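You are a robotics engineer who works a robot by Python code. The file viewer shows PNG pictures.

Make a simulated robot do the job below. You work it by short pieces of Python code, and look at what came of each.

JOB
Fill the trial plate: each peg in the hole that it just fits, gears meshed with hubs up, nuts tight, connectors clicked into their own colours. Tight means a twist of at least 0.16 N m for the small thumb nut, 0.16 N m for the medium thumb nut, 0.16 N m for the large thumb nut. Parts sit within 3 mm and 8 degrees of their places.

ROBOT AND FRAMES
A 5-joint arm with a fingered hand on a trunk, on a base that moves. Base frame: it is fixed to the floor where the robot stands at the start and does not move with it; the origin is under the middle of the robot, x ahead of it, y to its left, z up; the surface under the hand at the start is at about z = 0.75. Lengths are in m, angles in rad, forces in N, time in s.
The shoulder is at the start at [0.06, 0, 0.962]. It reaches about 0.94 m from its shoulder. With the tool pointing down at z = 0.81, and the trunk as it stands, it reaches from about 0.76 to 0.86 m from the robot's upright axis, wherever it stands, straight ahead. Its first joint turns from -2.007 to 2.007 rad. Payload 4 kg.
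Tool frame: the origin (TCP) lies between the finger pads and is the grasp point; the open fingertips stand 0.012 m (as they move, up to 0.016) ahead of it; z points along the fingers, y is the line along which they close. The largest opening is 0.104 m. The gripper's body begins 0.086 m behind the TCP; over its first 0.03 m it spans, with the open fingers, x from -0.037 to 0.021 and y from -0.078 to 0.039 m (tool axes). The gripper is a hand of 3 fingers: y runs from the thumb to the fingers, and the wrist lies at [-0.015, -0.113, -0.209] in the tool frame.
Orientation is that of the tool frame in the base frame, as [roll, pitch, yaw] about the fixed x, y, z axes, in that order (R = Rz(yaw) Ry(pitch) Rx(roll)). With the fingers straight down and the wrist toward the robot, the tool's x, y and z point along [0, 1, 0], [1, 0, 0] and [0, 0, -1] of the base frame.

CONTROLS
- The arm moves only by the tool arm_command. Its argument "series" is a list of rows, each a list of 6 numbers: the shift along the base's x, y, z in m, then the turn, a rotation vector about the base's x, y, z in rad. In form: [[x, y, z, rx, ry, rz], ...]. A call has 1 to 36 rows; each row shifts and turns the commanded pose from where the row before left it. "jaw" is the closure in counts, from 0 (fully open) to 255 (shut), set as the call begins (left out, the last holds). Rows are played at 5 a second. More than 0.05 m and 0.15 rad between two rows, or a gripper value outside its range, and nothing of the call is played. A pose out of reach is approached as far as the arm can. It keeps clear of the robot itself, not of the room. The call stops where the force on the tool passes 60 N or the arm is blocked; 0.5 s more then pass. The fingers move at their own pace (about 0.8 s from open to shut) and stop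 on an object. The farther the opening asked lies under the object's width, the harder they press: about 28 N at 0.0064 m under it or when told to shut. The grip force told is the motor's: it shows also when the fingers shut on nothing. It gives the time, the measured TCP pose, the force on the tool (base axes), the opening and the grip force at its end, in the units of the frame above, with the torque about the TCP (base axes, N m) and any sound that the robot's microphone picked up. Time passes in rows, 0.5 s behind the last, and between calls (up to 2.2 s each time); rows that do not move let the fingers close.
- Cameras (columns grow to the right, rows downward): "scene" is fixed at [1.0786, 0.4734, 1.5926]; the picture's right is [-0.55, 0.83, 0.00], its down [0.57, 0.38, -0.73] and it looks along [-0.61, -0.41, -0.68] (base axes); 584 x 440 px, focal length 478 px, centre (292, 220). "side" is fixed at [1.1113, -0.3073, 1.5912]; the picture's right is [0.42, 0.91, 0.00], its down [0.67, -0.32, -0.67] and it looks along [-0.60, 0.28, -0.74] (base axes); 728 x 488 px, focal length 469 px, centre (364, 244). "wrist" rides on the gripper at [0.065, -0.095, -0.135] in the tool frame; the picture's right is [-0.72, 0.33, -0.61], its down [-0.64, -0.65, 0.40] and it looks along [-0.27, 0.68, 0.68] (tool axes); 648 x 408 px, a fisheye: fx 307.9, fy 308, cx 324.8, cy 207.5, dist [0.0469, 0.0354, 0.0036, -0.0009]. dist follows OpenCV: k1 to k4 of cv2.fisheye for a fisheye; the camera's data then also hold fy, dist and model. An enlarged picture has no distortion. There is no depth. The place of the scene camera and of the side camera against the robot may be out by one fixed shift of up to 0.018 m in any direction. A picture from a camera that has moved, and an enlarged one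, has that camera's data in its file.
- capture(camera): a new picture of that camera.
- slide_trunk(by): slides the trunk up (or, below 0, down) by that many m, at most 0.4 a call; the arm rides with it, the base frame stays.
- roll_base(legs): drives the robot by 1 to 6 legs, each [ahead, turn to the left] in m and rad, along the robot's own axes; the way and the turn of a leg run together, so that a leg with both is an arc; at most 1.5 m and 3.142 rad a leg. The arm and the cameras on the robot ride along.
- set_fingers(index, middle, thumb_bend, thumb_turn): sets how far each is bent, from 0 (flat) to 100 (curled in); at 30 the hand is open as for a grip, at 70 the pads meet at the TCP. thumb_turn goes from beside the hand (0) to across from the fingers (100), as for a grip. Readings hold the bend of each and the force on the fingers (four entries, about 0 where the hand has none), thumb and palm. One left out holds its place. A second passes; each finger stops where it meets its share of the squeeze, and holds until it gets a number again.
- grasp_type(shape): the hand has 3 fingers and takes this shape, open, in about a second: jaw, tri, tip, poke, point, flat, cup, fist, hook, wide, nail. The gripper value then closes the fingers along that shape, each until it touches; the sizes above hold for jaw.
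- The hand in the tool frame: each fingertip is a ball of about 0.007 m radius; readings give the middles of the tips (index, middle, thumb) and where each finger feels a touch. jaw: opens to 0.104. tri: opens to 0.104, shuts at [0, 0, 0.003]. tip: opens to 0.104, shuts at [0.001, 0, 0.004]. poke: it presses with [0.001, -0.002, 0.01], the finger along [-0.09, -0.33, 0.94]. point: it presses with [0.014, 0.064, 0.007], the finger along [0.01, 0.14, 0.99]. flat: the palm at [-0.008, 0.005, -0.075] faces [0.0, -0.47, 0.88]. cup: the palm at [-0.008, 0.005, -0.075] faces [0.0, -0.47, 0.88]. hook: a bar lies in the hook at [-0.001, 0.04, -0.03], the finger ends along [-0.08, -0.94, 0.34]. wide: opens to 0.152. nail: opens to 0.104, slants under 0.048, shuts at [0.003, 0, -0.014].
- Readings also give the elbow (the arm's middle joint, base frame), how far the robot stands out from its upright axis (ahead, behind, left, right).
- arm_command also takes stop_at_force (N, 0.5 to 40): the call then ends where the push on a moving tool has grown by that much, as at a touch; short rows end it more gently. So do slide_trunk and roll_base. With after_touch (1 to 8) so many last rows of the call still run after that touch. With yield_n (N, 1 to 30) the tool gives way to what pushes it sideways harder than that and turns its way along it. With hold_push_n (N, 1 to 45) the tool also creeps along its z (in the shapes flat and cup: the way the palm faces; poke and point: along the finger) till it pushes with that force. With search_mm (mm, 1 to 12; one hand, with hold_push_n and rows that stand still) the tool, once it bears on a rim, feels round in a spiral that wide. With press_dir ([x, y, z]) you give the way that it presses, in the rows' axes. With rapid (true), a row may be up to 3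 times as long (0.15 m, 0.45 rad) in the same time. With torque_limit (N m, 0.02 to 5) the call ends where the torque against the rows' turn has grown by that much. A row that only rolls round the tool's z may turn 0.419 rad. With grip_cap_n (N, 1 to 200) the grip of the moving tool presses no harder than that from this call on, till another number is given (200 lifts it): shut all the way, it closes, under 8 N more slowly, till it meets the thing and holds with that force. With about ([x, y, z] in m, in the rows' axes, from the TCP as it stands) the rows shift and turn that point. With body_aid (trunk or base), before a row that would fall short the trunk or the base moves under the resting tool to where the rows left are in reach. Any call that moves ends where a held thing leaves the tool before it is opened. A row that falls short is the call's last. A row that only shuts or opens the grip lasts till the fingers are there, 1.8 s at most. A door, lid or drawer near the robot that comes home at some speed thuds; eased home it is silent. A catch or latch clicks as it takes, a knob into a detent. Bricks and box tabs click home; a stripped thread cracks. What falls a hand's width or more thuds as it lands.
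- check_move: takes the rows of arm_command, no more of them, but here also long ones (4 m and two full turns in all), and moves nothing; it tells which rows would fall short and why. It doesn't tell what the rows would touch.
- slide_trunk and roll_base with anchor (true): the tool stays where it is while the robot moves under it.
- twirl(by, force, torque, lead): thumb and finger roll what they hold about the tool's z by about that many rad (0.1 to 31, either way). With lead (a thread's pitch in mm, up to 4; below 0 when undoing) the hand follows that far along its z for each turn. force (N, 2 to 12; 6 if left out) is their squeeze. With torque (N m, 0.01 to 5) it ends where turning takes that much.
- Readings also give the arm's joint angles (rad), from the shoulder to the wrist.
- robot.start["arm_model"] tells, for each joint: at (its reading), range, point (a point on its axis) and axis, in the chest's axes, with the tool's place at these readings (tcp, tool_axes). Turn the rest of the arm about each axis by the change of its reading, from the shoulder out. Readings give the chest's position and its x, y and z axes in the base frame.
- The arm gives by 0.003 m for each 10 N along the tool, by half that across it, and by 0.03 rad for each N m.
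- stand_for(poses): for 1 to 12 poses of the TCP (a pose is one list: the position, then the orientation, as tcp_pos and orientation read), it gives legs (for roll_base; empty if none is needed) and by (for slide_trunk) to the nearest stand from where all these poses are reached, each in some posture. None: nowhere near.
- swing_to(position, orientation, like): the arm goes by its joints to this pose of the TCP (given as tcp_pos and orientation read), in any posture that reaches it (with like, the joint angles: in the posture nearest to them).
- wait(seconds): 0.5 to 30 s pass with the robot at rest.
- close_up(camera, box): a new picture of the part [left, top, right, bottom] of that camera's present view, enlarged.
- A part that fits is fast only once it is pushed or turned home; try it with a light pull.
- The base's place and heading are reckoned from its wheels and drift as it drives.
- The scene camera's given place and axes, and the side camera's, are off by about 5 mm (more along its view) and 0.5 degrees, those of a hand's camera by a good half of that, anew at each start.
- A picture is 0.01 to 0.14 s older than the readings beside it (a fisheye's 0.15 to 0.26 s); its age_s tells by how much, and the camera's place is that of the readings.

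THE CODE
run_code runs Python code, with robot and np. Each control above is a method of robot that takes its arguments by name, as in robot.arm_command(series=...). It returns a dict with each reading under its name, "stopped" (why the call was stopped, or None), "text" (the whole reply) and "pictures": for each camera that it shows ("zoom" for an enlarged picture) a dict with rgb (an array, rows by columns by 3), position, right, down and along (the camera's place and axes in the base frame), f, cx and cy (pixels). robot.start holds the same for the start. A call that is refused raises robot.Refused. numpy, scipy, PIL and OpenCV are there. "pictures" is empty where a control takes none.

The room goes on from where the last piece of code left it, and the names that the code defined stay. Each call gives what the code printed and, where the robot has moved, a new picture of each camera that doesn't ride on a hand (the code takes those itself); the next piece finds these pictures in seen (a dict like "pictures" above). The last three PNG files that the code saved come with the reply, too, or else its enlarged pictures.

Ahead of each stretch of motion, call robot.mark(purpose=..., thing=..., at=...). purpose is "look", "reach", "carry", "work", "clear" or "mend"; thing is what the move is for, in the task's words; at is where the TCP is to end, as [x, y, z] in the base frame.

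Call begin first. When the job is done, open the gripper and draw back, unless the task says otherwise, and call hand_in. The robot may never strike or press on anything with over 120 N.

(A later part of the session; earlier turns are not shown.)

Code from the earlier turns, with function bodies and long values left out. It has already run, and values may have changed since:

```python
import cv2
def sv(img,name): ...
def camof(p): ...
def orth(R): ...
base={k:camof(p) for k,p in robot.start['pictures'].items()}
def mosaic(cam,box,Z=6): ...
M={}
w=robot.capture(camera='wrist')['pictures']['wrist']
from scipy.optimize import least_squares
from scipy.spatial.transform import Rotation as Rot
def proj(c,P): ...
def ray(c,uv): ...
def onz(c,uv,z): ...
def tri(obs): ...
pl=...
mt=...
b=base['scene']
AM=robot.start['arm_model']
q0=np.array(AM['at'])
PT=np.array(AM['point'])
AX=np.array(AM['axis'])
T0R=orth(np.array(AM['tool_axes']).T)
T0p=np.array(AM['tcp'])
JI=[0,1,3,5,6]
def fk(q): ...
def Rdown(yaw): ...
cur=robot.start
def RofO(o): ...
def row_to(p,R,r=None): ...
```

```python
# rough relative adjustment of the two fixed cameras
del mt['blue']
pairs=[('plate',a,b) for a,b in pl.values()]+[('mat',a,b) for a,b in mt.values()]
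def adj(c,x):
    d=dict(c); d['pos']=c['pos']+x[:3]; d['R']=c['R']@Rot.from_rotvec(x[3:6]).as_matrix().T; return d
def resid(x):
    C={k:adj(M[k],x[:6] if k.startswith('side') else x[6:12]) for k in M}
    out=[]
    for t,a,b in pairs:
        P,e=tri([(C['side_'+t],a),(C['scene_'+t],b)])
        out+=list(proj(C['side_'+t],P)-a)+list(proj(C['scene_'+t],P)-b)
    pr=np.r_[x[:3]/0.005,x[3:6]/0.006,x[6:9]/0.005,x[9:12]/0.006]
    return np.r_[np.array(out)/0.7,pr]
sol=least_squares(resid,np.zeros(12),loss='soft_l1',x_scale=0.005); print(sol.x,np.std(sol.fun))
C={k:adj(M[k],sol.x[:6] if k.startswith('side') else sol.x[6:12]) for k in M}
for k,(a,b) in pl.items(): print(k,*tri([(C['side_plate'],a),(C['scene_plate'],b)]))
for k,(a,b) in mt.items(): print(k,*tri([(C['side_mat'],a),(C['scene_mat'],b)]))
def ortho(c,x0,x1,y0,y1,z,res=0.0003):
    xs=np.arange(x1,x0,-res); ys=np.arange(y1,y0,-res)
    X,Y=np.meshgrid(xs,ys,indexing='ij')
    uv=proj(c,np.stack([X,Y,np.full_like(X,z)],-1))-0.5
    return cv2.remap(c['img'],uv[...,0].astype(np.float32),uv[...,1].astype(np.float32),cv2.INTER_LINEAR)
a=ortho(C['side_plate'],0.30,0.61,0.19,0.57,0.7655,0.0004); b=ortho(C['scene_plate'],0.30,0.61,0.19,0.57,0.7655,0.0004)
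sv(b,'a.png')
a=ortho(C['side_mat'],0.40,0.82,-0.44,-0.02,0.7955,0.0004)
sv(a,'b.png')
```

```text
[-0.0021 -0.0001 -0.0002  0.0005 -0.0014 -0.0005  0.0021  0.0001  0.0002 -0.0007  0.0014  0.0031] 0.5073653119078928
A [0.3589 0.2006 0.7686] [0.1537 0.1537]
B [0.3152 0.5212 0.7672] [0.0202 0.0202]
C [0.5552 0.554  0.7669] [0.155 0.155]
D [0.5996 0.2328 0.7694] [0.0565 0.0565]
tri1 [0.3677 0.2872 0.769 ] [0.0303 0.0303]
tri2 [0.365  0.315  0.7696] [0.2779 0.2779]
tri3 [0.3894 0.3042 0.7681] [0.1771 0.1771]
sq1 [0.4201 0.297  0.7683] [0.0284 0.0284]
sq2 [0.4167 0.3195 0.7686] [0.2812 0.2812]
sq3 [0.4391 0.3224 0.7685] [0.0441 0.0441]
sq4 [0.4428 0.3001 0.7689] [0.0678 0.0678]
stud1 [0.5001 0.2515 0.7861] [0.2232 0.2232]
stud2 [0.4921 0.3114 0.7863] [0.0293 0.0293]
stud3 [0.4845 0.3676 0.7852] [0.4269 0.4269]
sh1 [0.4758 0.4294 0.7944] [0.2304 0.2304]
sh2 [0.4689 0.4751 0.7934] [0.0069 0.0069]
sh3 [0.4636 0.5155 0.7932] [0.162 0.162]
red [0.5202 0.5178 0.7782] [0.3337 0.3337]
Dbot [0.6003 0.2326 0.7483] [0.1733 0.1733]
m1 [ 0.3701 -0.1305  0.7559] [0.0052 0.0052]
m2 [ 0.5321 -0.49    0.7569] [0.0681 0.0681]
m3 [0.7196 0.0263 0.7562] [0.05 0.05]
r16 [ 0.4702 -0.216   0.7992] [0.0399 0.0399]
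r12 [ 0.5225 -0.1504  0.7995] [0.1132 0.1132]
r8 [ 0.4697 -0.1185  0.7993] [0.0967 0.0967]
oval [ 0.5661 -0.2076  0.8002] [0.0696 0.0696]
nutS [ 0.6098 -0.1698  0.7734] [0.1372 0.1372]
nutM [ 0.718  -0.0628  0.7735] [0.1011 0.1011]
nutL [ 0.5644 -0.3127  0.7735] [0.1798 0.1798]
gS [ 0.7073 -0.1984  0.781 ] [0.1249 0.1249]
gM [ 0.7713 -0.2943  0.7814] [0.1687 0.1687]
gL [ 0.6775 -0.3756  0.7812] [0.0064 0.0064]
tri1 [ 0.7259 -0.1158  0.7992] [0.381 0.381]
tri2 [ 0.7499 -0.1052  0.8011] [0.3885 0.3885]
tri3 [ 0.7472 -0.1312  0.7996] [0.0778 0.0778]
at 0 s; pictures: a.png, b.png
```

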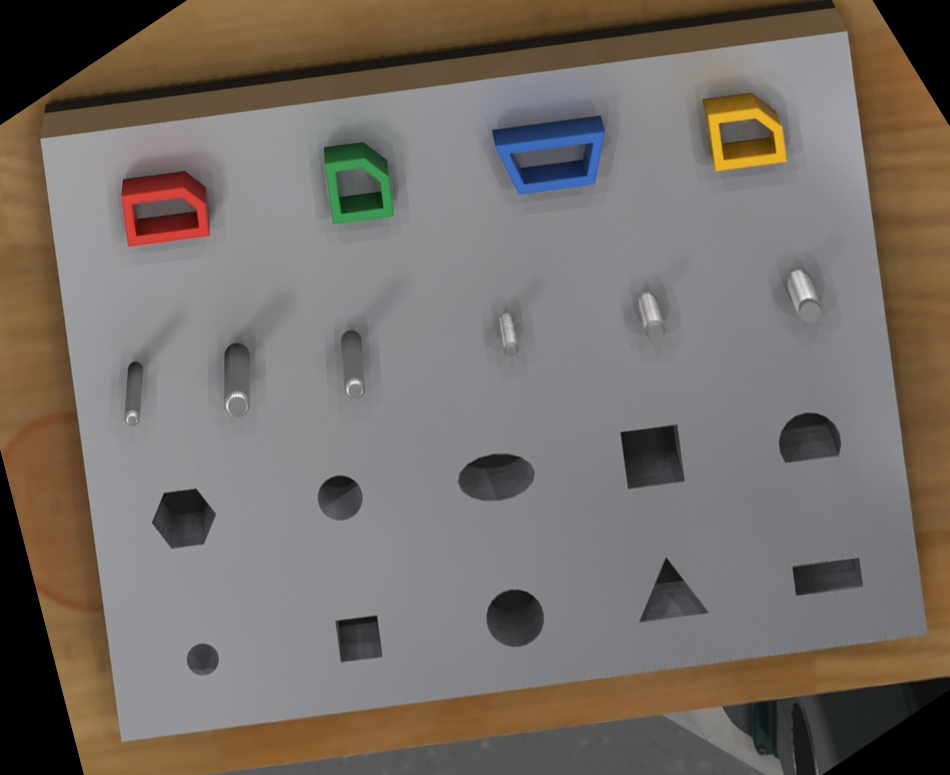

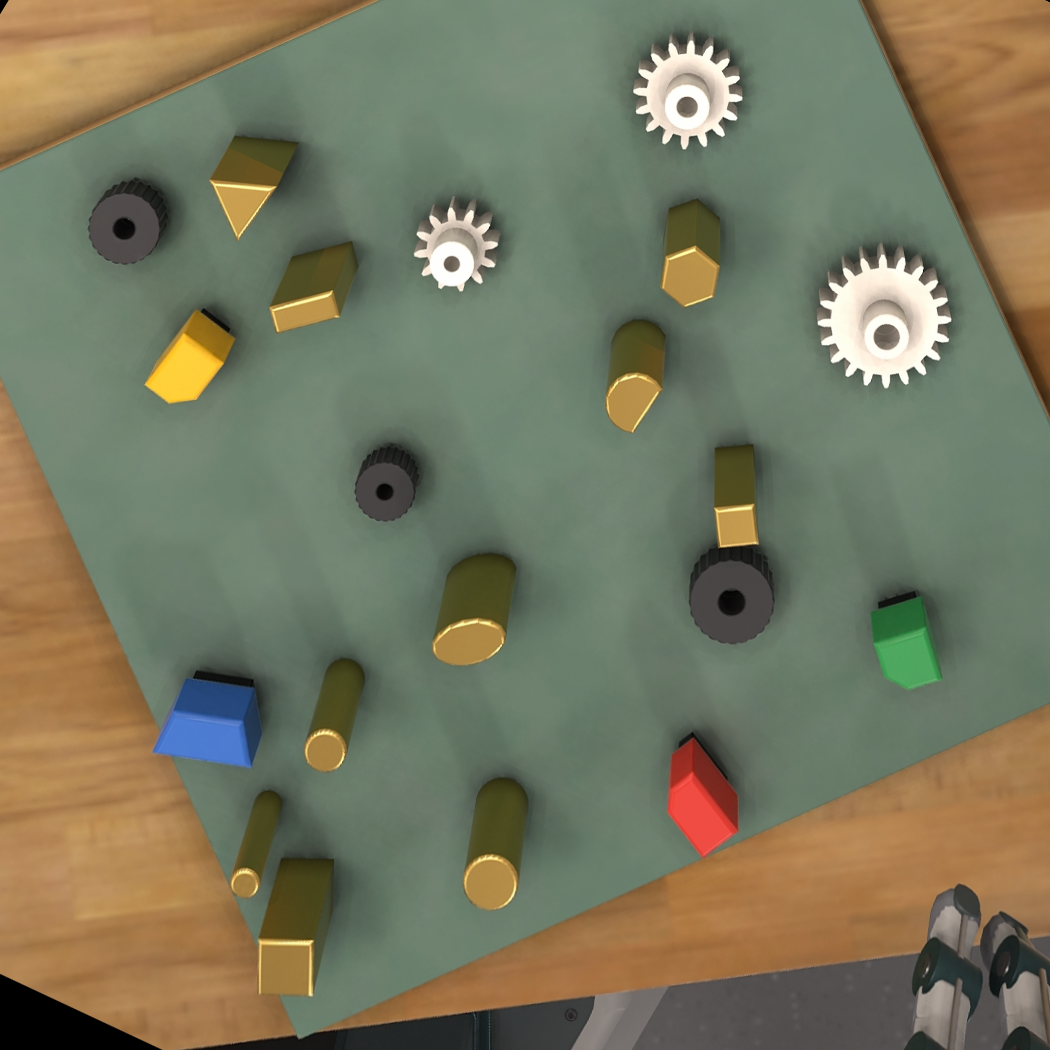

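```python
from scipy.ndimage import map_coordinates, gaussian_filter, gaussian_filter1d
from scipy.spatial import ConvexHull
def R2(a): return np.array([[np.cos(a),-np.sin(a)],[np.sin(a),np.cos(a)]])
def ell(a,b,n=48): t=np.arange(n)*2*np.pi/n; return np.stack([a*np.cos(t),b*np.sin(t)],1)
def rect(a,b): return np.array([[a,b],[-a,b],[-a,-b],[a,-b]])/2
def ngon(R,n,ph=0): t=ph+np.arange(n)*2*np.pi/n; return R*np.stack([np.cos(t),np.sin(t)],1)
def dshape(r,f,n=36): # flat at x=-f
    t0=np.arccos(-f/r); t=np.linspace(-t0,t0,n); return r*np.stack([np.cos(t),np.sin(t)],1)
def keyed(a,b,c,d=None): # a along x, b along y, corner (+x,-y) cut
    d=c if d is None else d
    return np.array([[a/2,b/2],[-a/2,b/2],[-a/2,-b/2],[a/2-c,-b/2],[a/2,-b/2+d]])
def trap(a,b1,b2): return np.array([[a/2,b1/2],[-a/2,b2/2],[-a/2,-b2/2],[a/2,-b1/2]])
def lift(P,z): return np.c_[P,np.full(len(P),z)]
def prep(c):
    if 'sm' not in c: c['sm']=np.stack([gaussian_filter(c['img'][...,i].astype(np.float32),0.7) for i in range(3)],0)
    return c['sm']
def outline(c,P,hull):
    uv=proj(c,P)
    if hull: uv=uv[ConvexHull(uv).vertices]
    else:
        if np.sum(uv[:,0]*np.roll(uv[:,1],-1)-uv[:,1]*np.roll(uv[:,0],-1))<0: uv=uv[::-1]
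    return uv
def samples(uv,step=2.0,skip=1.5):
    A=uv;B=np.roll(uv,-1,0);L=np.linalg.norm(B-A,axis=1);S=np.r_[0,np.cumsum(L)]
    s=np.arange(0,S[-1],step);i=np.clip(np.searchsorted(S,s,side='right')-1,0,len(A)-1)
    T=(B-A)/np.maximum(L,1e-9)[:,None]
    sharp=np.sum(T*np.roll(T,1,0),1)<0.85
    p=A[i]+T[i]*(s-S[i])[:,None]; n=np.stack([T[i,1],-T[i,0]],1)
    ok=np.ones(len(s),bool)
    if sharp.any(): ok=np.min(np.linalg.norm(p[:,None]-A[sharp][None],axis=2),1)>skip
    return p[ok],n[ok]
def findedge(c,p,n,k,wv=None,thr=4.0):
    sm=prep(c); t=np.arange(-k-1,k+1.01,0.25)
    Q=p[:,None]+n[:,None]*t[None,:,None]-0.5
    H,W=sm.shape[1:]
    V=np.stack([map_coordinates(sm[i],[Q[...,1],Q[...,0]],order=1,mode='nearest') for i in range(3)],-1)
    if wv is None: G=np.linalg.norm(gaussian_filter1d(V,2,axis=1,order=1),axis=-1)*4/1.7
    else: G=gaussian_filter1d(wv(V),2,axis=1,order=1)*-4
    Gw=G*np.exp(-0.5*(t/(k*1.2))**2); Gw[:,:4]=0; Gw[:,-4:]=0
    j=Gw.argmax(1); r=np.arange(len(p)); j=np.clip(j,1,len(t)-2)
    for _ in range(3):
        j=np.clip(j+np.where(G[r,j+1]>G[r,j],1,np.where(G[r,j-1]>G[r,j],-1,0)),1,len(t)-2)
    a,b,d=G[r,j-1],G[r,j],G[r,j+1]
    off=np.clip(0.5*(a-d)/np.minimum(a-2*b+d,-1e-6),-1,1)
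    tt=t[j]+off*0.25
    ok=(b>thr)&(np.abs(tt)<k+0.2)&(p[:,0]>4)&(p[:,1]>4)&(p[:,0]<W-4)&(p[:,1]<H-4)
    return (p+n*tt[:,None])[ok]
def sdist(uv,e):
    A=uv;D=np.roll(uv,-1,0)-A;L2=np.maximum((D**2).sum(1),1e-12)
    w=e[:,None]-A[None]; t=np.clip((w*D).sum(2)/L2,0,1); dv=w-t[...,None]*D
    d2=(dv**2).sum(2); i=d2.argmin(1); r=np.arange(len(e))
    sg=np.sign(dv[r,i,0]*D[i,1]-dv[r,i,1]*D[i,0])
    return sg*np.sqrt(d2[r,i])
def efit(model,x0,ks=(6,3,2),prior=None,scale=None,step=2.0,fs=0.5,verbose=False):
    """model(x)-> list of (cam,P3d,hull,wv[,maskfn])"""
    x=np.array(x0,float)
    for k in ks:
        E=[]
        for it in model(x):
            c,P,h,wv=it[:4]
            p,n=samples(outline(c,P,h),step)
            if len(it)>4 and it[4] is not None:
                m=it[4](p,n); p,n=p[m],n[m]
            E.append(findedge(c,p,n,k,wv) if len(p) else np.zeros((0,2)))
        def f(x):
            r=[sdist(outline(it[0],it[1],it[2]),e) for it,e in zip(model(x),E) if len(e)]
            if prior is not None: r.append(prior(x))
            return np.concatenate(r)
        s=least_squares(f,x,loss='cauchy',f_scale=max(fs,k/5),x_scale=scale if scale is not None else 'jac',max_nfev=30)
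        x=s.x
    return x,dict(med=float(np.median(np.abs(s.fun))),n=len(s.fun),E=E,inl=float(np.mean(np.abs(s.fun)<1)))
def draw(items,c,box=None,up=1,col=(255,0,255)):
    im=c['img'].copy()
    if box is None: box=(0,0,im.shape[1],im.shape[0])
    l,t,r,b=[int(v) for v in box]; l=max(l,0);t=max(t,0)
    im=cv2.resize(im[t:b,l:r],None,fx=up,fy=up,interpolation=cv2.INTER_CUBIC)
    for it in items:
        if it[0]['img'] is not c['img']: continue
        uv=(outline(it[0],it[1],it[2])-[l,t])*up-0.5
        cv2.polylines(im,[np.round(uv*16).astype(np.int32)],True,col,1,cv2.LINE_AA,4)
    return im
def px2w(u,v): return np.array([0.61-v*0.0004,0.57-u*0.0004])
def px2w_(u,v,z=0.768): return onz(C['scene_plate'],proj(C['scene_plate'],np.r_[px2w(u,v),0.7655]),z)[:2]
PY0=np.radians(7.65)
HS={'rect':(lambda s:rect(*s),[0.012,0.027],(827,576)),
 'tri':(lambda s:ngon(s[0],3),[0.0158],(671,597)),
 'rL':(lambda s:ell(s[0],s[0]),[0.0113],(515,617)),
 'sqS':(lambda s:rect(s[0],s[0]),[0.0165],(359,638)),
 'rS':(lambda s:ell(s[0],s[0]),[0.0063],(202,659)),
 'D':(lambda s:dshape(*s),[0.0123,0.007],(810,443)),
 'sqL':(lambda s:rect(s[0],s[0]),[0.0227],(652,456)),
 'oval':(lambda s:ell(*s),[0.009,0.0153],(496,476)),
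 'rM':(lambda s:ell(s[0],s[0]),[0.0088],(340,497)),
 'hex':(lambda s:ngon(s[0],6,np.pi/2),[0.0128],(184,518))}
dark=lambda V:-V.mean(-1)
HF={}
for k,(fn,s0,uv) in HS.items():
    def model(x):
        P=lift(fn(x[3:])@R2(PY0).T+x[:2],x[2])
        return [(C['side_plate'],P,False,dark),(C['scene_plate'],P,False,dark)]
    x,i=efit(model,np.r_[px2w_(*uv),0.768,s0])
    HF[k]=x; print(k,x[:3],x[3:]*1000,round(i['med'],2),i['n'], (x[:2]-[0.4572,0.3772])@R2(PY0)*1000)
```

```text
rect [0.3819 0.24   0.7684] [11.5942 26.8146] 0.15 160 [ -92.8531 -125.9973]
tri [0.3734 0.3022 0.7681] [16.192] 0.11 175 [-92.9997 -63.1996]
rL [0.3649 0.3644 0.7678] [11.4273] 0.07 158 [-93.1857  -0.3642]
sqS [0.3564 0.4267 0.7675] [16.7007] 0.07 134 [-93.3275  62.4704]
rS [0.3478 0.489  0.7671] [6.3322] 0.09 90 [-93.5275 125.4015]
code8:9: RuntimeWarning: invalid value encountered in arccos
  t0=np.arccos(-f/r); t=np.linspace(-t0,t0,n); return r*np.stack([np.cos(t),np.sin(t)],1)
D [0.4353 0.2471 0.7687] [12.2721  6.3329] 0.1 160 [ -39.0729 -126.0586]
sqL [0.4297 0.3097 0.7684] [22.7674] 0.08 195 [-36.2012 -63.245 ]
oval [0.4212 0.3719 0.768 ] [ 9.2348 15.2703] 0.11 185 [-36.3709  -0.4198]
rM [0.4127 0.4342 0.7677] [8.9139] 0.06 131 [-36.5003  62.4393]
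hex [0.4042 0.4966 0.7673] [12.9462] 0.08 164 [-36.6638 125.3675]
at 0 s; pictures: none, as the robot has not moved
```

```python
def inset(P,c):
    # convex polygon, ccw
    if np.sum(P[:,0]*np.roll(P[:,1],-1)-P[:,1]*np.roll(P[:,0],-1))<0: P=P[::-1]
    T=np.roll(P,-1,0)-P; T/=np.linalg.norm(T,axis=1,keepdims=True); N=np.stack([T[:,1],-T[:,0]],1); Np=np.roll(N,1,0)
    return P-c*(N+Np)/(1+(N*Np).sum(1))[:,None]
def dshape(r,f,n=36):
    t0=np.arccos(np.clip(-f/r,-0.99,0.99)); t=np.linspace(-t0,t0,n); return r*np.stack([np.cos(t),np.sin(t)],1)
def prism(P,z0,z1,c0=0,c1=0):
    L=[lift(P,z0+c0),lift(P,z1-c1)]
    m=P.mean(0)
    def ins(c): return inset(P,c) if len(P)<12 else m+(P-m)*(1-c/np.linalg.norm(P-m,axis=1,keepdims=True))
    if c0: L.append(lift(ins(c0),z0))
    if c1: L.append(lift(ins(c1),z1))
    return np.vstack(L)
def place(P3,xy,yaw): 
    Q=P3.copy(); Q[:,:2]=P3[:,:2]@R2(yaw).T+xy; return Q
gold=lambda V:np.sqrt(np.clip(V[...,0]-V[...,2]+25,1,None))*10
def pm(u,v,z=0.7995): return onz(C['side_mat'],proj(C['side_mat'],np.array([0.82-v*0.0004,-0.02-u*0.0004,0.7955])),z)[:2]
PS={'rect':((305,311),15),'tri':((242,202),173),'rL':((490,882),0),'sqS':((737,526),4),'rS':((245,882),0),'D':((633,401),56),'sqL':((286,967),0),'oval':((468,641),10),'rM':((325,750),0),'hex':((690,276),35)}
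PF={}; items=[]
for k,(uv,yw) in PS.items():
    fn,s0,_=HS[k]; rd=k in('rS','rM','rL')
    def model(x):
        P=place(prism(fn(x[5:]),x[3],x[4],0.001,0.001),x[:2],x[2])
        return [(C['side_mat'],P,True,gold),(C['scene_mat'],P,True,gold)]
    x0=np.r_[pm(*uv),np.radians(yw),0.7565,0.7995,HF[k][3:]-0.0004]
    x,i=efit(model,x0,ks=(6,3,2,2),prior=lambda x:np.array([(x[2]-x0[2])*(100 if rd else 0.1)]))
    PF[k]=x; items+=model(x); print(k,x[:2],round(np.degrees(x[2]),1),x[3:5],x[5:]*1000,'hole',HF[k][3:]*1000,round(i['med'],2),round(i['inl'],2))
sv(draw(items,C['side_mat'],(560,50,1420,1030),1.3),'a.png')
```

```text
rect [ 0.6976 -0.1425] 14.9 [0.7581 0.8007] [11.0077 26.2311] hole [11.5942 26.8146] 0.16 1.0
tri [ 0.7411 -0.1174] 174.3 [0.7585 0.8007] [15.7099] hole [16.192] 0.19 1.0
rL [ 0.47   -0.2165] -0.1 [0.7571 0.8   ] [11.0182] hole [11.4273] 0.16 0.97
sqS [ 0.6125 -0.3142] 5.2 [0.7582 0.8008] [16.1115] hole [16.7007] 0.24 0.89
rS [ 0.4695 -0.1186] -0.0 [0.7569 0.7995] [5.9791] hole [6.3322] 0.2 1.0
D [ 0.6615 -0.2741] 35.8 [0.7582 0.801 ] [11.9398 29.4166] hole [12.2721  6.3329] 0.23 0.96
sqL [ 0.4357 -0.1348] -1.1 [0.7568 0.7992] [22.3027] hole [22.7674] 0.2 0.92
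oval [ 0.566  -0.2078] 13.3 [0.7579 0.8002] [ 9.083  14.9594] hole [ 9.2348 15.2703] 0.19 1.0
rM [ 0.5226 -0.1507] -0.0 [0.7573 0.8001] [8.4786] hole [8.9139] 0.16 0.99
hex [ 0.7118 -0.2959] 19.1 [0.7585 0.8011] [12.6003] hole [12.9462] 0.23 0.97
at 0 s; pictures: a.png
```

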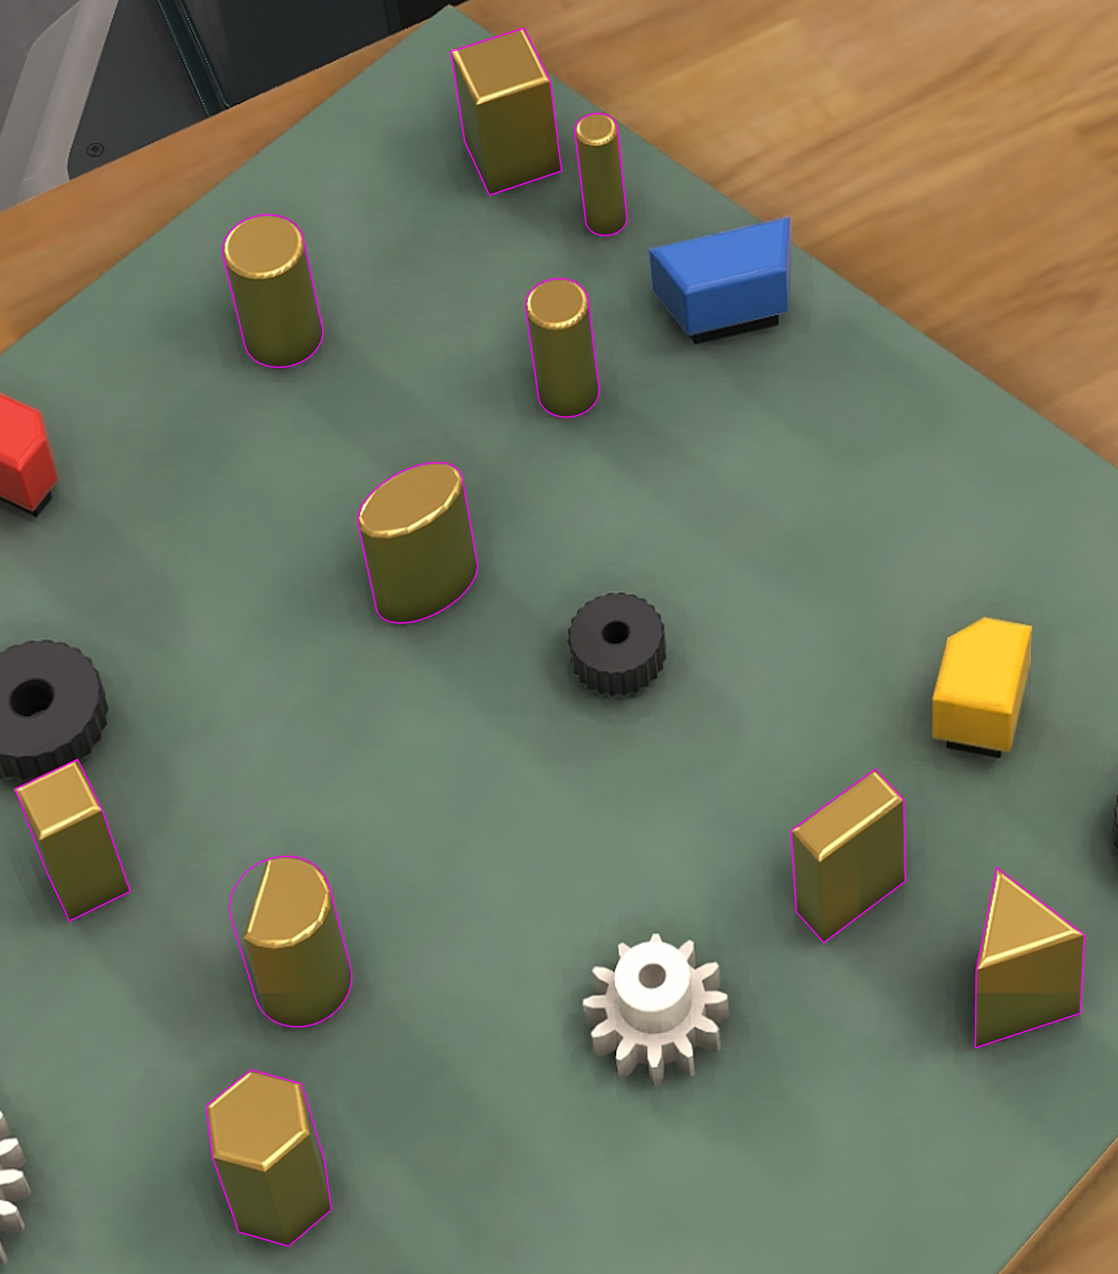

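```python
k='D'; fn=HS[k][0]
def model(x):
    P=place(prism(fn([0.01194,0.006]),x[3],x[4],0.001,0.001),x[:2],x[2])
    return [(C['side_mat'],P,True,gold),(C['scene_mat'],P,True,gold)]
x,i=efit(model,[0.6615,-0.2741,np.radians(56),0.7582,0.801],ks=(4,3,2,2)); PF['D']=np.r_[x,0.01194,0.006]; print(x,np.degrees(x[2]),i['med'],i['inl'])
items=model(x)
colw={'red':lambda V:V[...,0]-V[...,1],'green':lambda V:2*(V[...,1]-V[...,0])+ (V[...,1]-V[...,2]),'blue':lambda V:V[...,2]-V[...,0],'yellow':lambda V:V[...,0]-V[...,2]}
CS={'red':(lambda s:keyed(*s),[0.018,0.032,0.007],(706,815),-55),
    'green':(lambda s:keyed(*s),[0.023,0.022,0.008],(910,661),-75-180),
    'yellow':(lambda s:keyed(*s),[0.021,0.028,0.008],(183,369),55+180),
    'blue':(lambda s:trap(*s),[0.02,0.042,0.028],(207,738),172)}
# look closely first
def crop(c,P,h=70,up=3):
    u,v=proj(c,np.array(P)); u=int(u);v=int(v)
    im=np.pad(c['img'],((h,h),(h,h),(0,0)))[v:v+2*h,u:u+2*h]
    return cv2.resize(im,None,fx=up,fy=up,interpolation=cv2.INTER_CUBIC)
cp={k:pm(*v[2],z=0.783) for k,v in CS.items()}
rows=[np.hstack([crop(C[n],np.r_[cp[k],0.77],up=2.6) for k in CS]) for n in('side_mat','scene_mat')]
sp={'red':px2w_(166,215,0.778),'green':px2w_(360,192,0.778),'yellow':px2w_(747,140,0.778),'blue':px2w_(552,167,0.778)}
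rows+=[np.hstack([crop(C[n],np.r_[sp[k],0.773],up=2.6) for k in CS]) for n in('side_plate','scene_plate')]
sv(np.vstack(rows),'a.png'); print(cp,sp)
```

```text
[ 0.6615 -0.2741  0.9629  0.7582  0.8007] 55.16831053621995 0.258999750357246 0.9969135802469136
{'red': array([ 0.4843, -0.3023]), 'green': array([ 0.5469, -0.3852]), 'yellow': array([ 0.6655, -0.0898]), 'blue': array([ 0.5156, -0.0996])} {'red': array([0.5324, 0.5031]), 'green': array([0.5415, 0.4267]), 'yellow': array([0.562 , 0.2743]), 'blue': array([0.5513, 0.3511])}
at 0 s; pictures: a.png
```

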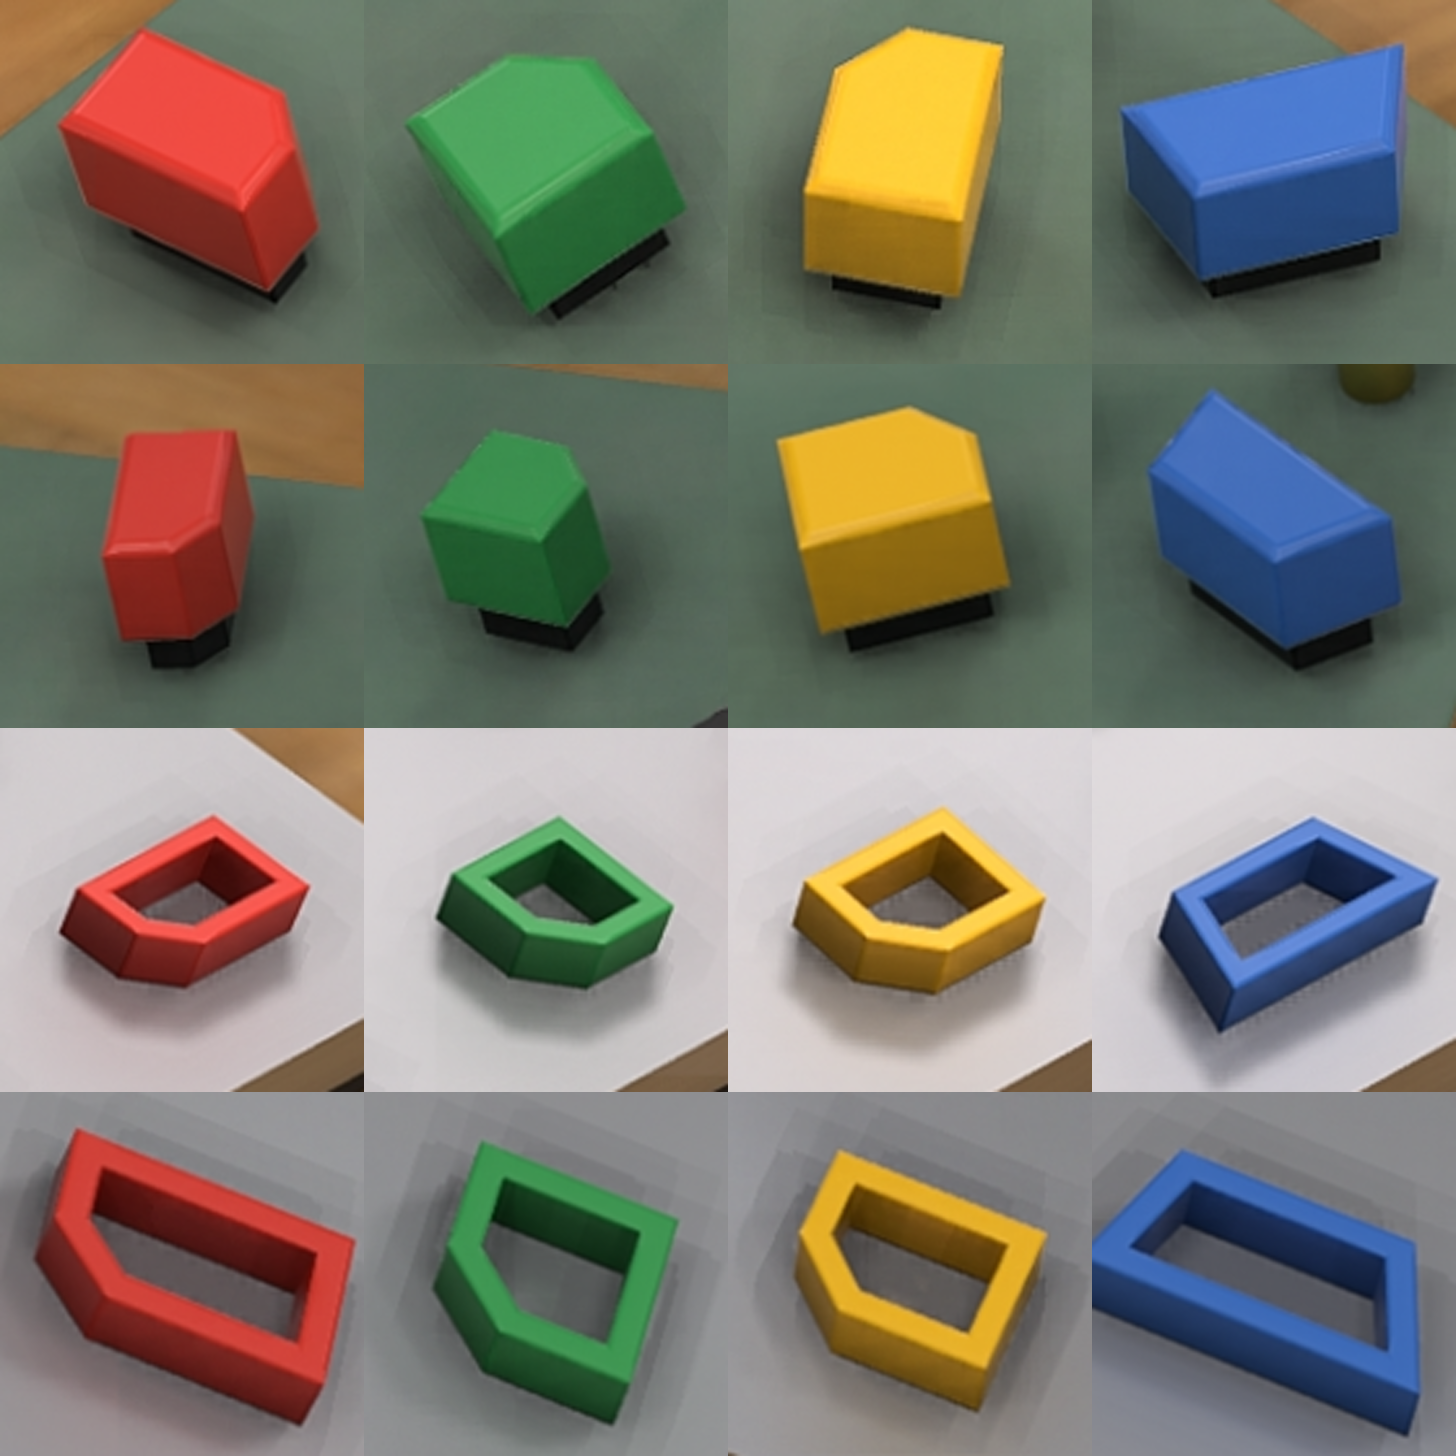

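```python
CF={}
for k,(fn,s0,uv,yw) in CS.items():
    def model(x):
        P=place(prism(fn(x[5:]),x[3],x[4],0,0.0012),x[:2],x[2])
        return [(C['side_mat'],P,True,colw[k]),(C['scene_mat'],P,True,colw[k])]
    best=None
    cands={'red':[125,305],'green':[15,105,195,285],'yellow':[55,235],'blue':[172]}[k]
    for y in cands:
        x0=np.r_[cp[k],np.radians(y),0.766,0.784,s0]
        x,i=efit(model,x0,ks=(7,4,2,2),prior=lambda x:(x[5:]-x0[5:])/0.002,scale=[1e-3,1e-3,.05,1e-3,1e-3,1e-3,1e-3,1e-3])
        print(k,y,x[:2],round(np.degrees(x[2]),1),x[3:5],x[5:]*1000,round(i['med'],2),round(i['inl'],2),i['n'])
        sc=i['inl']*i['n']
        if best is None or sc>best[0]: best=(sc,x)
    CF[k]=best[1]; items+=model(best[1])
SF={}
for k,(fn,s0,uv,yw) in CS.items():
    s0=CF[k][5:]+[0.003,0.003,0.001 if k!='blue' else 0.003]
    def model(x):
        P=place(prism(fn(x[4:7]),x[2],x[3]),x[:2],PY0)
        Q=lift(inset(fn(x[4:7]),x[7])@R2(PY0).T+x[:2],x[3])
        lum=lambda V:-V.mean(-1)
        return [(C['side_plate'],P,True,colw[k]),(C['scene_plate'],P,True,colw[k]),(C['side_plate'],Q,False,lum),(C['scene_plate'],Q,False,lum)]
    x,i=efit(model,np.r_[sp[k],0.768,0.778,s0,0.004],ks=(6,3,2,2),scale=1e-3)
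    SF[k]=x; items+=model(x); print(k,x[:4],x[4:]*1000,round(i['med'],2),round(i['inl'],2),(x[:2]-[0.4572,0.3772])@R2(PY0)*1000)
NF={}
for k,p,r in [('nS',(0.6098,-0.1698),0.012),('nM',(0.718,-0.0628),0.0145),('nL',(0.5644,-0.3127),0.017)]:
    def model(x):
        P=place(prism(ell(x[4],x[4]),x[2],x[3]),x[:2],0); Q=lift(ell(x[5],x[5])+x[:2],x[3])
        nw=lambda V:V[...,0]-V[...,1]
        return [(C[n],P,True,nw) for n in('side_mat','scene_mat')]+[(C[n],Q,False,dark) for n in('side_mat','scene_mat')]
    x,i=efit(model,np.r_[p,0.758,0.7735,r,r*0.3],scale=1e-3); NF[k]=x; items+=model(x); print(k,x[:4],x[4:]*1000,round(i['med'],2),round(i['inl'],2))
GF={}
for k,p,r in [('gS',(0.7073,-0.1984),0.003),('gM',(0.7713,-0.2943),0.004),('gL',(0.6775,-0.3756),0.005)]:
    def model(x):
        Q=lift(ell(x[3],x[3])+x[:2],x[2]); P=lift(ell(x[4],x[4])+x[:2],x[2])
        return [(C[n],Q,False,dark) for n in('side_mat','scene_mat')]+[(C[n],P,False,lambda V:V.mean(-1)) for n in('side_mat','scene_mat')]
    x,i=efit(model,np.r_[p,0.7812,r,0.0085],ks=(4,2,2),scale=1e-3); GF[k]=x; items+=model(x); print(k,x[:3],x[3:]*1000,round(i['med'],2),round(i['inl'],2))
TF={}
for k,p,r in [('nL',(0.5001,0.2515,0.786),0.005),('nM',(0.4921,0.3114,0.786),0.004),('nS',(0.4845,0.3676,0.786),0.003),('gM',(0.4758,0.4294,0.794),0.004),('gL',(0.4689,0.4751,0.794),0.005),('gS',(0.4636,0.5155,0.794),0.003)]:
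    def model(x):
        P=place(prism(ell(x[3],x[3]),0.768,x[2],0,0.001),x[:2],0)
        return [(C[n],P,True,None) for n in('side_plate','scene_plate')]
    x,i=efit(model,np.r_[p,r],ks=(3,2,2),scale=1e-3); TF[k]=x; items+=model(x); print(k,x[:3],x[3:]*1000,round(i['med'],2),round(i['inl'],2),(x[:2]-[0.4572,0.3772])@R2(PY0)*1000)
sv(draw(items,C['side_mat'],(280,180,1540,1250),1.0),'a.png'); sv(draw(items,C['scene_plate'],(140,280,1120,880),1.3),'b.png')
```

```text
red 125 [ 0.4871 -0.2989] 127.6 [0.7675 0.7874] [18.1307 30.2108  6.9653] 0.2 1.0 262
red 305 [ 0.4871 -0.2989] 307.8 [0.7679 0.7871] [18.4192 30.5957  0.5076] 0.22 0.96 237
green 15 [ 0.5496 -0.3832] 17.5 [0.7679 0.7887] [21.4498 20.8377  0.    ] 0.26 0.81 202
green 105 [ 0.5495 -0.3839] 107.1 [0.768  0.7876] [22.2412 22.2791  0.    ] 0.21 0.92 231
green 195 [ 0.5495 -0.3839] 197.2 [0.7679 0.7877] [22.2467 22.2586  8.0175] 0.17 0.96 259
green 285 [ 0.5494 -0.3839] 287.3 [0.768  0.7875] [22.2954 22.3621  0.9511] 0.14 0.92 229
yellow 55 [ 0.6657 -0.0912] 52.6 [0.768  0.7878] [20.1121 26.2398  0.    ] 0.15 0.97 271
yellow 235 [ 0.6657 -0.0912] 232.6 [0.768  0.7878] [20.1325 26.2549  7.8629] 0.17 0.99 285
blue 172 [ 0.518  -0.0995] 171.4 [0.7673 0.7871] [18.1612 40.5993 28.4426] 0.23 0.98 304
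red [0.532  0.5036 0.768  0.7778] [20.0503 32.2259  7.2784  3.6814] 0.12 0.97 [ 90.9387 115.3324]
green [0.5425 0.4272 0.7685 0.7783] [24.0512 24.1838  8.306   3.66  ] 0.13 1.0 [91.2219 38.1467]
yellow [0.5635 0.2745 0.7696 0.7793] [22.131  28.1791  8.4169  3.6982] 0.23 0.93 [  91.6933 -115.9801]
blue [0.553  0.3508 0.7691 0.7787] [20.0683 43.5351 30.1164  3.676 ] 0.15 1.0 [ 91.4689 -38.9379]
nS [ 0.6097 -0.1699 -0.5045  0.7728] [12.3203  3.4413] 0.4 0.87
nM [  0.7181  -0.0628 -17.548    0.7732] [14.7323  4.45  ] 0.34 0.95
nL [ 0.5643 -0.3126  0.752   0.7729] [17.2236  5.4777] 0.38 0.94
gS [ 0.7072 -0.1985  0.7804] [3.254  9.1034] 0.18 0.98
gM [ 0.7712 -0.2944  0.7808] [4.2773 9.1078] 0.15 0.97
gL [ 0.6774 -0.3757  0.7804] [5.2768 9.0945] 0.22 0.97
nL [0.4992 0.2518 0.7861] [4.505] 0.66 0.61 [  24.9705 -129.8628]
nM [0.4911 0.3119 0.786 ] [3.5386] 0.49 0.72 [ 24.8946 -69.2175]
nS [0.4832 0.3682 0.7846] [2.5015] 0.41 0.67 [ 24.6015 -12.3926]
gM [0.4757 0.4298 0.7937] [4.0408] 0.12 0.92 [25.3524 49.6573]
gL [0.4695 0.4753 0.7934] [5.0645] 0.27 0.9 [25.2574 95.6078]
gS [0.4639 0.5159 0.7935] [3.0336] 0.18 0.85 [ 25.0955 136.5614]
at 0 s; pictures: a.png, b.png
```

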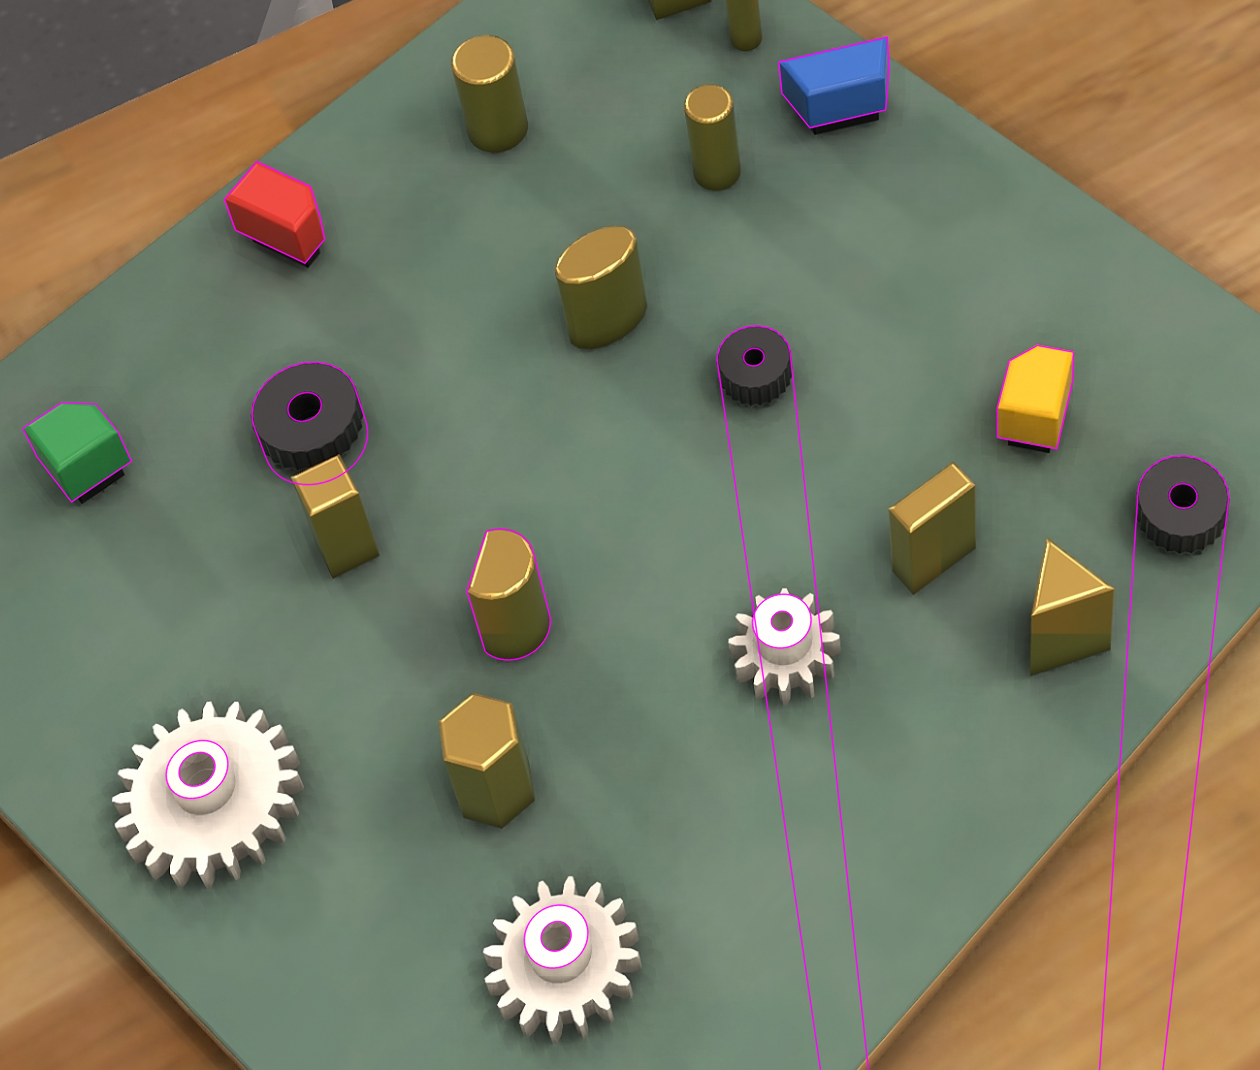

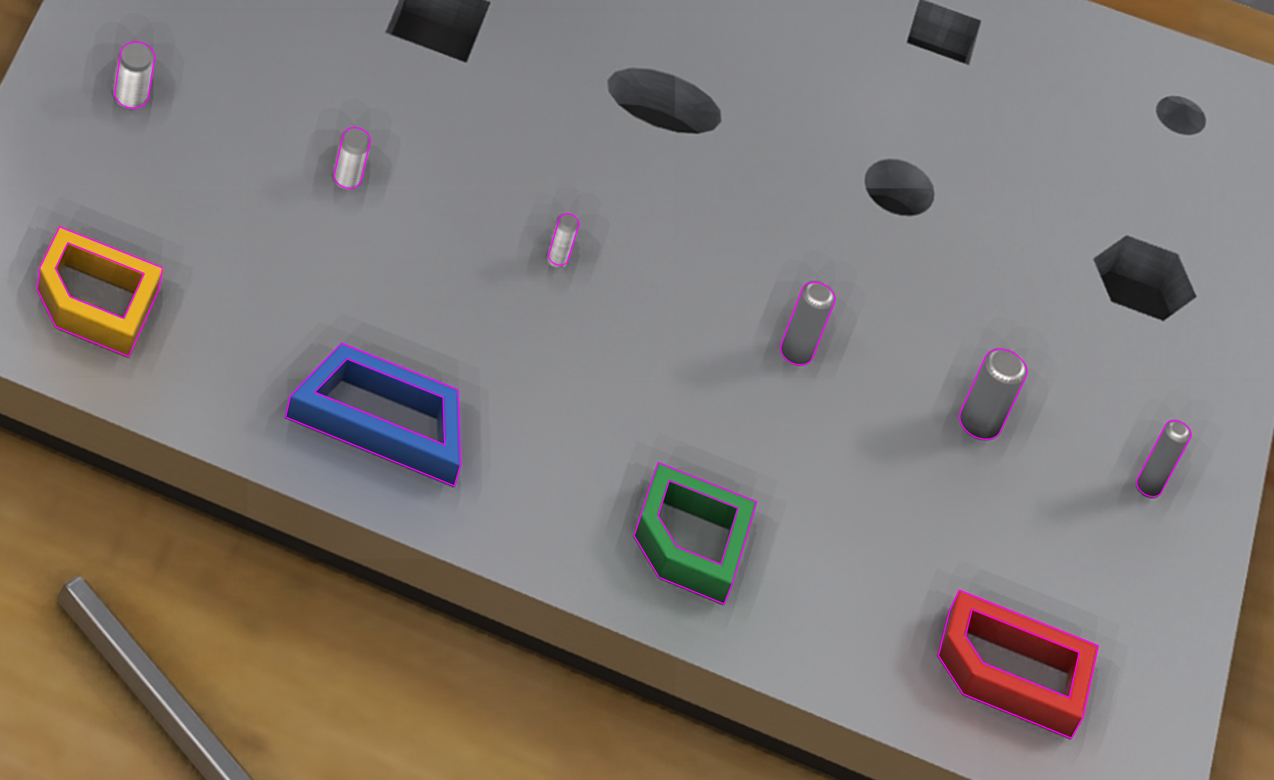

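```python
a=robot.close_up(camera='side',box=[0,0,480,330])['pictures']['zoom']
b=robot.close_up(camera='scene',box=[160,0,584,320])['pictures']['zoom']
sv(a['rgb'],'a.png'); sv(b['rgb'],'b.png'); za,zb=camof(a),camof(b)
```

```text
at 0 s; pictures: a.png, b.png
```

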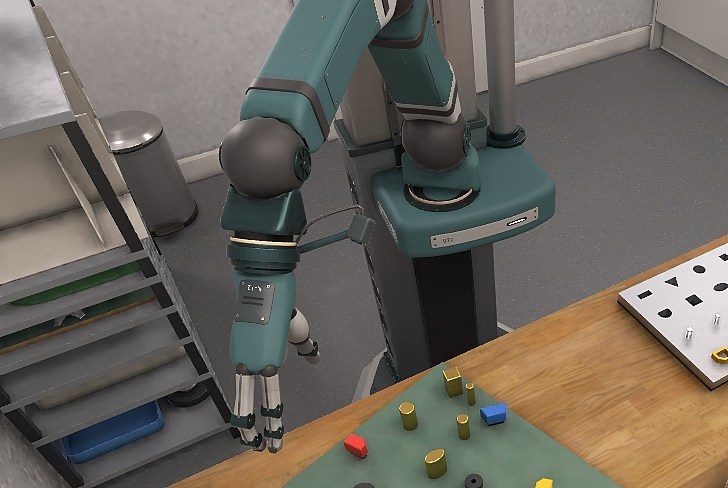

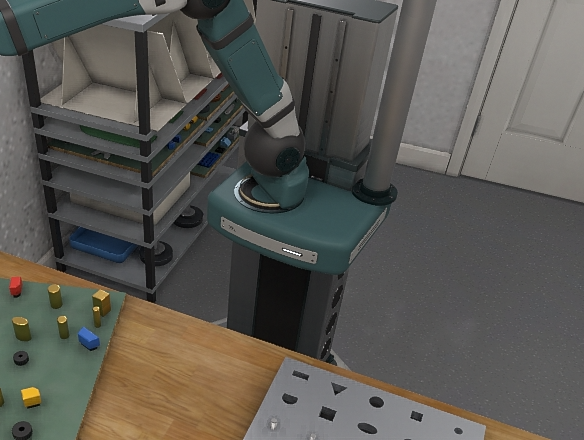

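```python
for nm,c,uv,z in [('rack foot side',za,(237,437),0),('rack foot scene',zb,(153,302),0),('rack foot2 scene',zb,(60,272),0),('rack foot2 side',za,(80,488),0),
  ('wall',za,(190,182),0),('wall',za,(650,50),0),('wall',zb,(400,162),0),('wall',zb,(583,205),0),('cab',za,(727,85),0),('bin',za,(165,232),0),
  ('base',za,(355,398),0.15),('base',za,(383,352),0.15),('base',za,(514,331),0.15),('base',zb,(348,368),0.15),('base',za,(355,398),0.3),('base',za,(514,331),0.3)]:
    print(nm,onz(c,uv,z))
print('rack top corner',tri([(za,(74,118)),(zb,(140,28))]))
print('rack shelf corner',tri([(za,(138,254)),(zb,(146,139))]))
print('chest plate R',tri([(za,(431,236)),(zb,(220,217))]),'L',tri([(za,(538,208)),(zb,(318,253))]))
print('pole',tri([(za,(506,135)),(zb,(375,192))]))
print('rack far',onz(zb,(228,82),0.66), onz(zb,(215,195),0.05))
print([m for m in dir(robot) if not m.startswith('_')])
```

```text
rack foot side [-0.2799 -0.5898  0.    ]
rack foot scene [-0.2868 -0.5608  0.    ]
rack foot2 scene [-0.2282 -0.9457  0.    ]
rack foot2 side [-0.2865 -0.993   0.    ]
wall [-1.6477 -0.5587  0.    ]
wall [-1.8885  1.7348  0.    ]
wall [-1.6872 -0.1635  0.    ]
wall [-1.7815  0.6014  0.    ]
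cab [-1.4071  1.8724  0.    ]
bin [-1.3478 -0.6814  0.    ]
base [-0.1461 -0.2578  0.15  ]
base [-0.2759 -0.1421  0.15  ]
base [-0.1948  0.2266  0.15  ]
base [-0.2429  0.1719  0.15  ]
base [-0.0152 -0.2629  0.3   ]
base [-0.0588  0.171   0.3   ]
rack top corner (array([-0.2971, -0.5736,  0.9525]), array([0.0756, 0.0756]))
rack shelf corner (array([-0.3366, -0.5978,  0.6128]), array([3.8113, 3.8113]))
chest plate R (array([ 0.1385, -0.0613,  0.8221]), array([1.7896, 1.7896])) L (array([0.1333, 0.15  , 0.8173]), array([0.8441, 0.8441]))
pole (array([-0.0718,  0.1751,  0.8514]), array([1.2399, 1.2399]))
rack far [-0.709  -0.5384  0.66  ] [-0.9202 -0.6935  0.05  ]
['Refused', 'start']
at 0 s; pictures: none, as the robot has not moved
```

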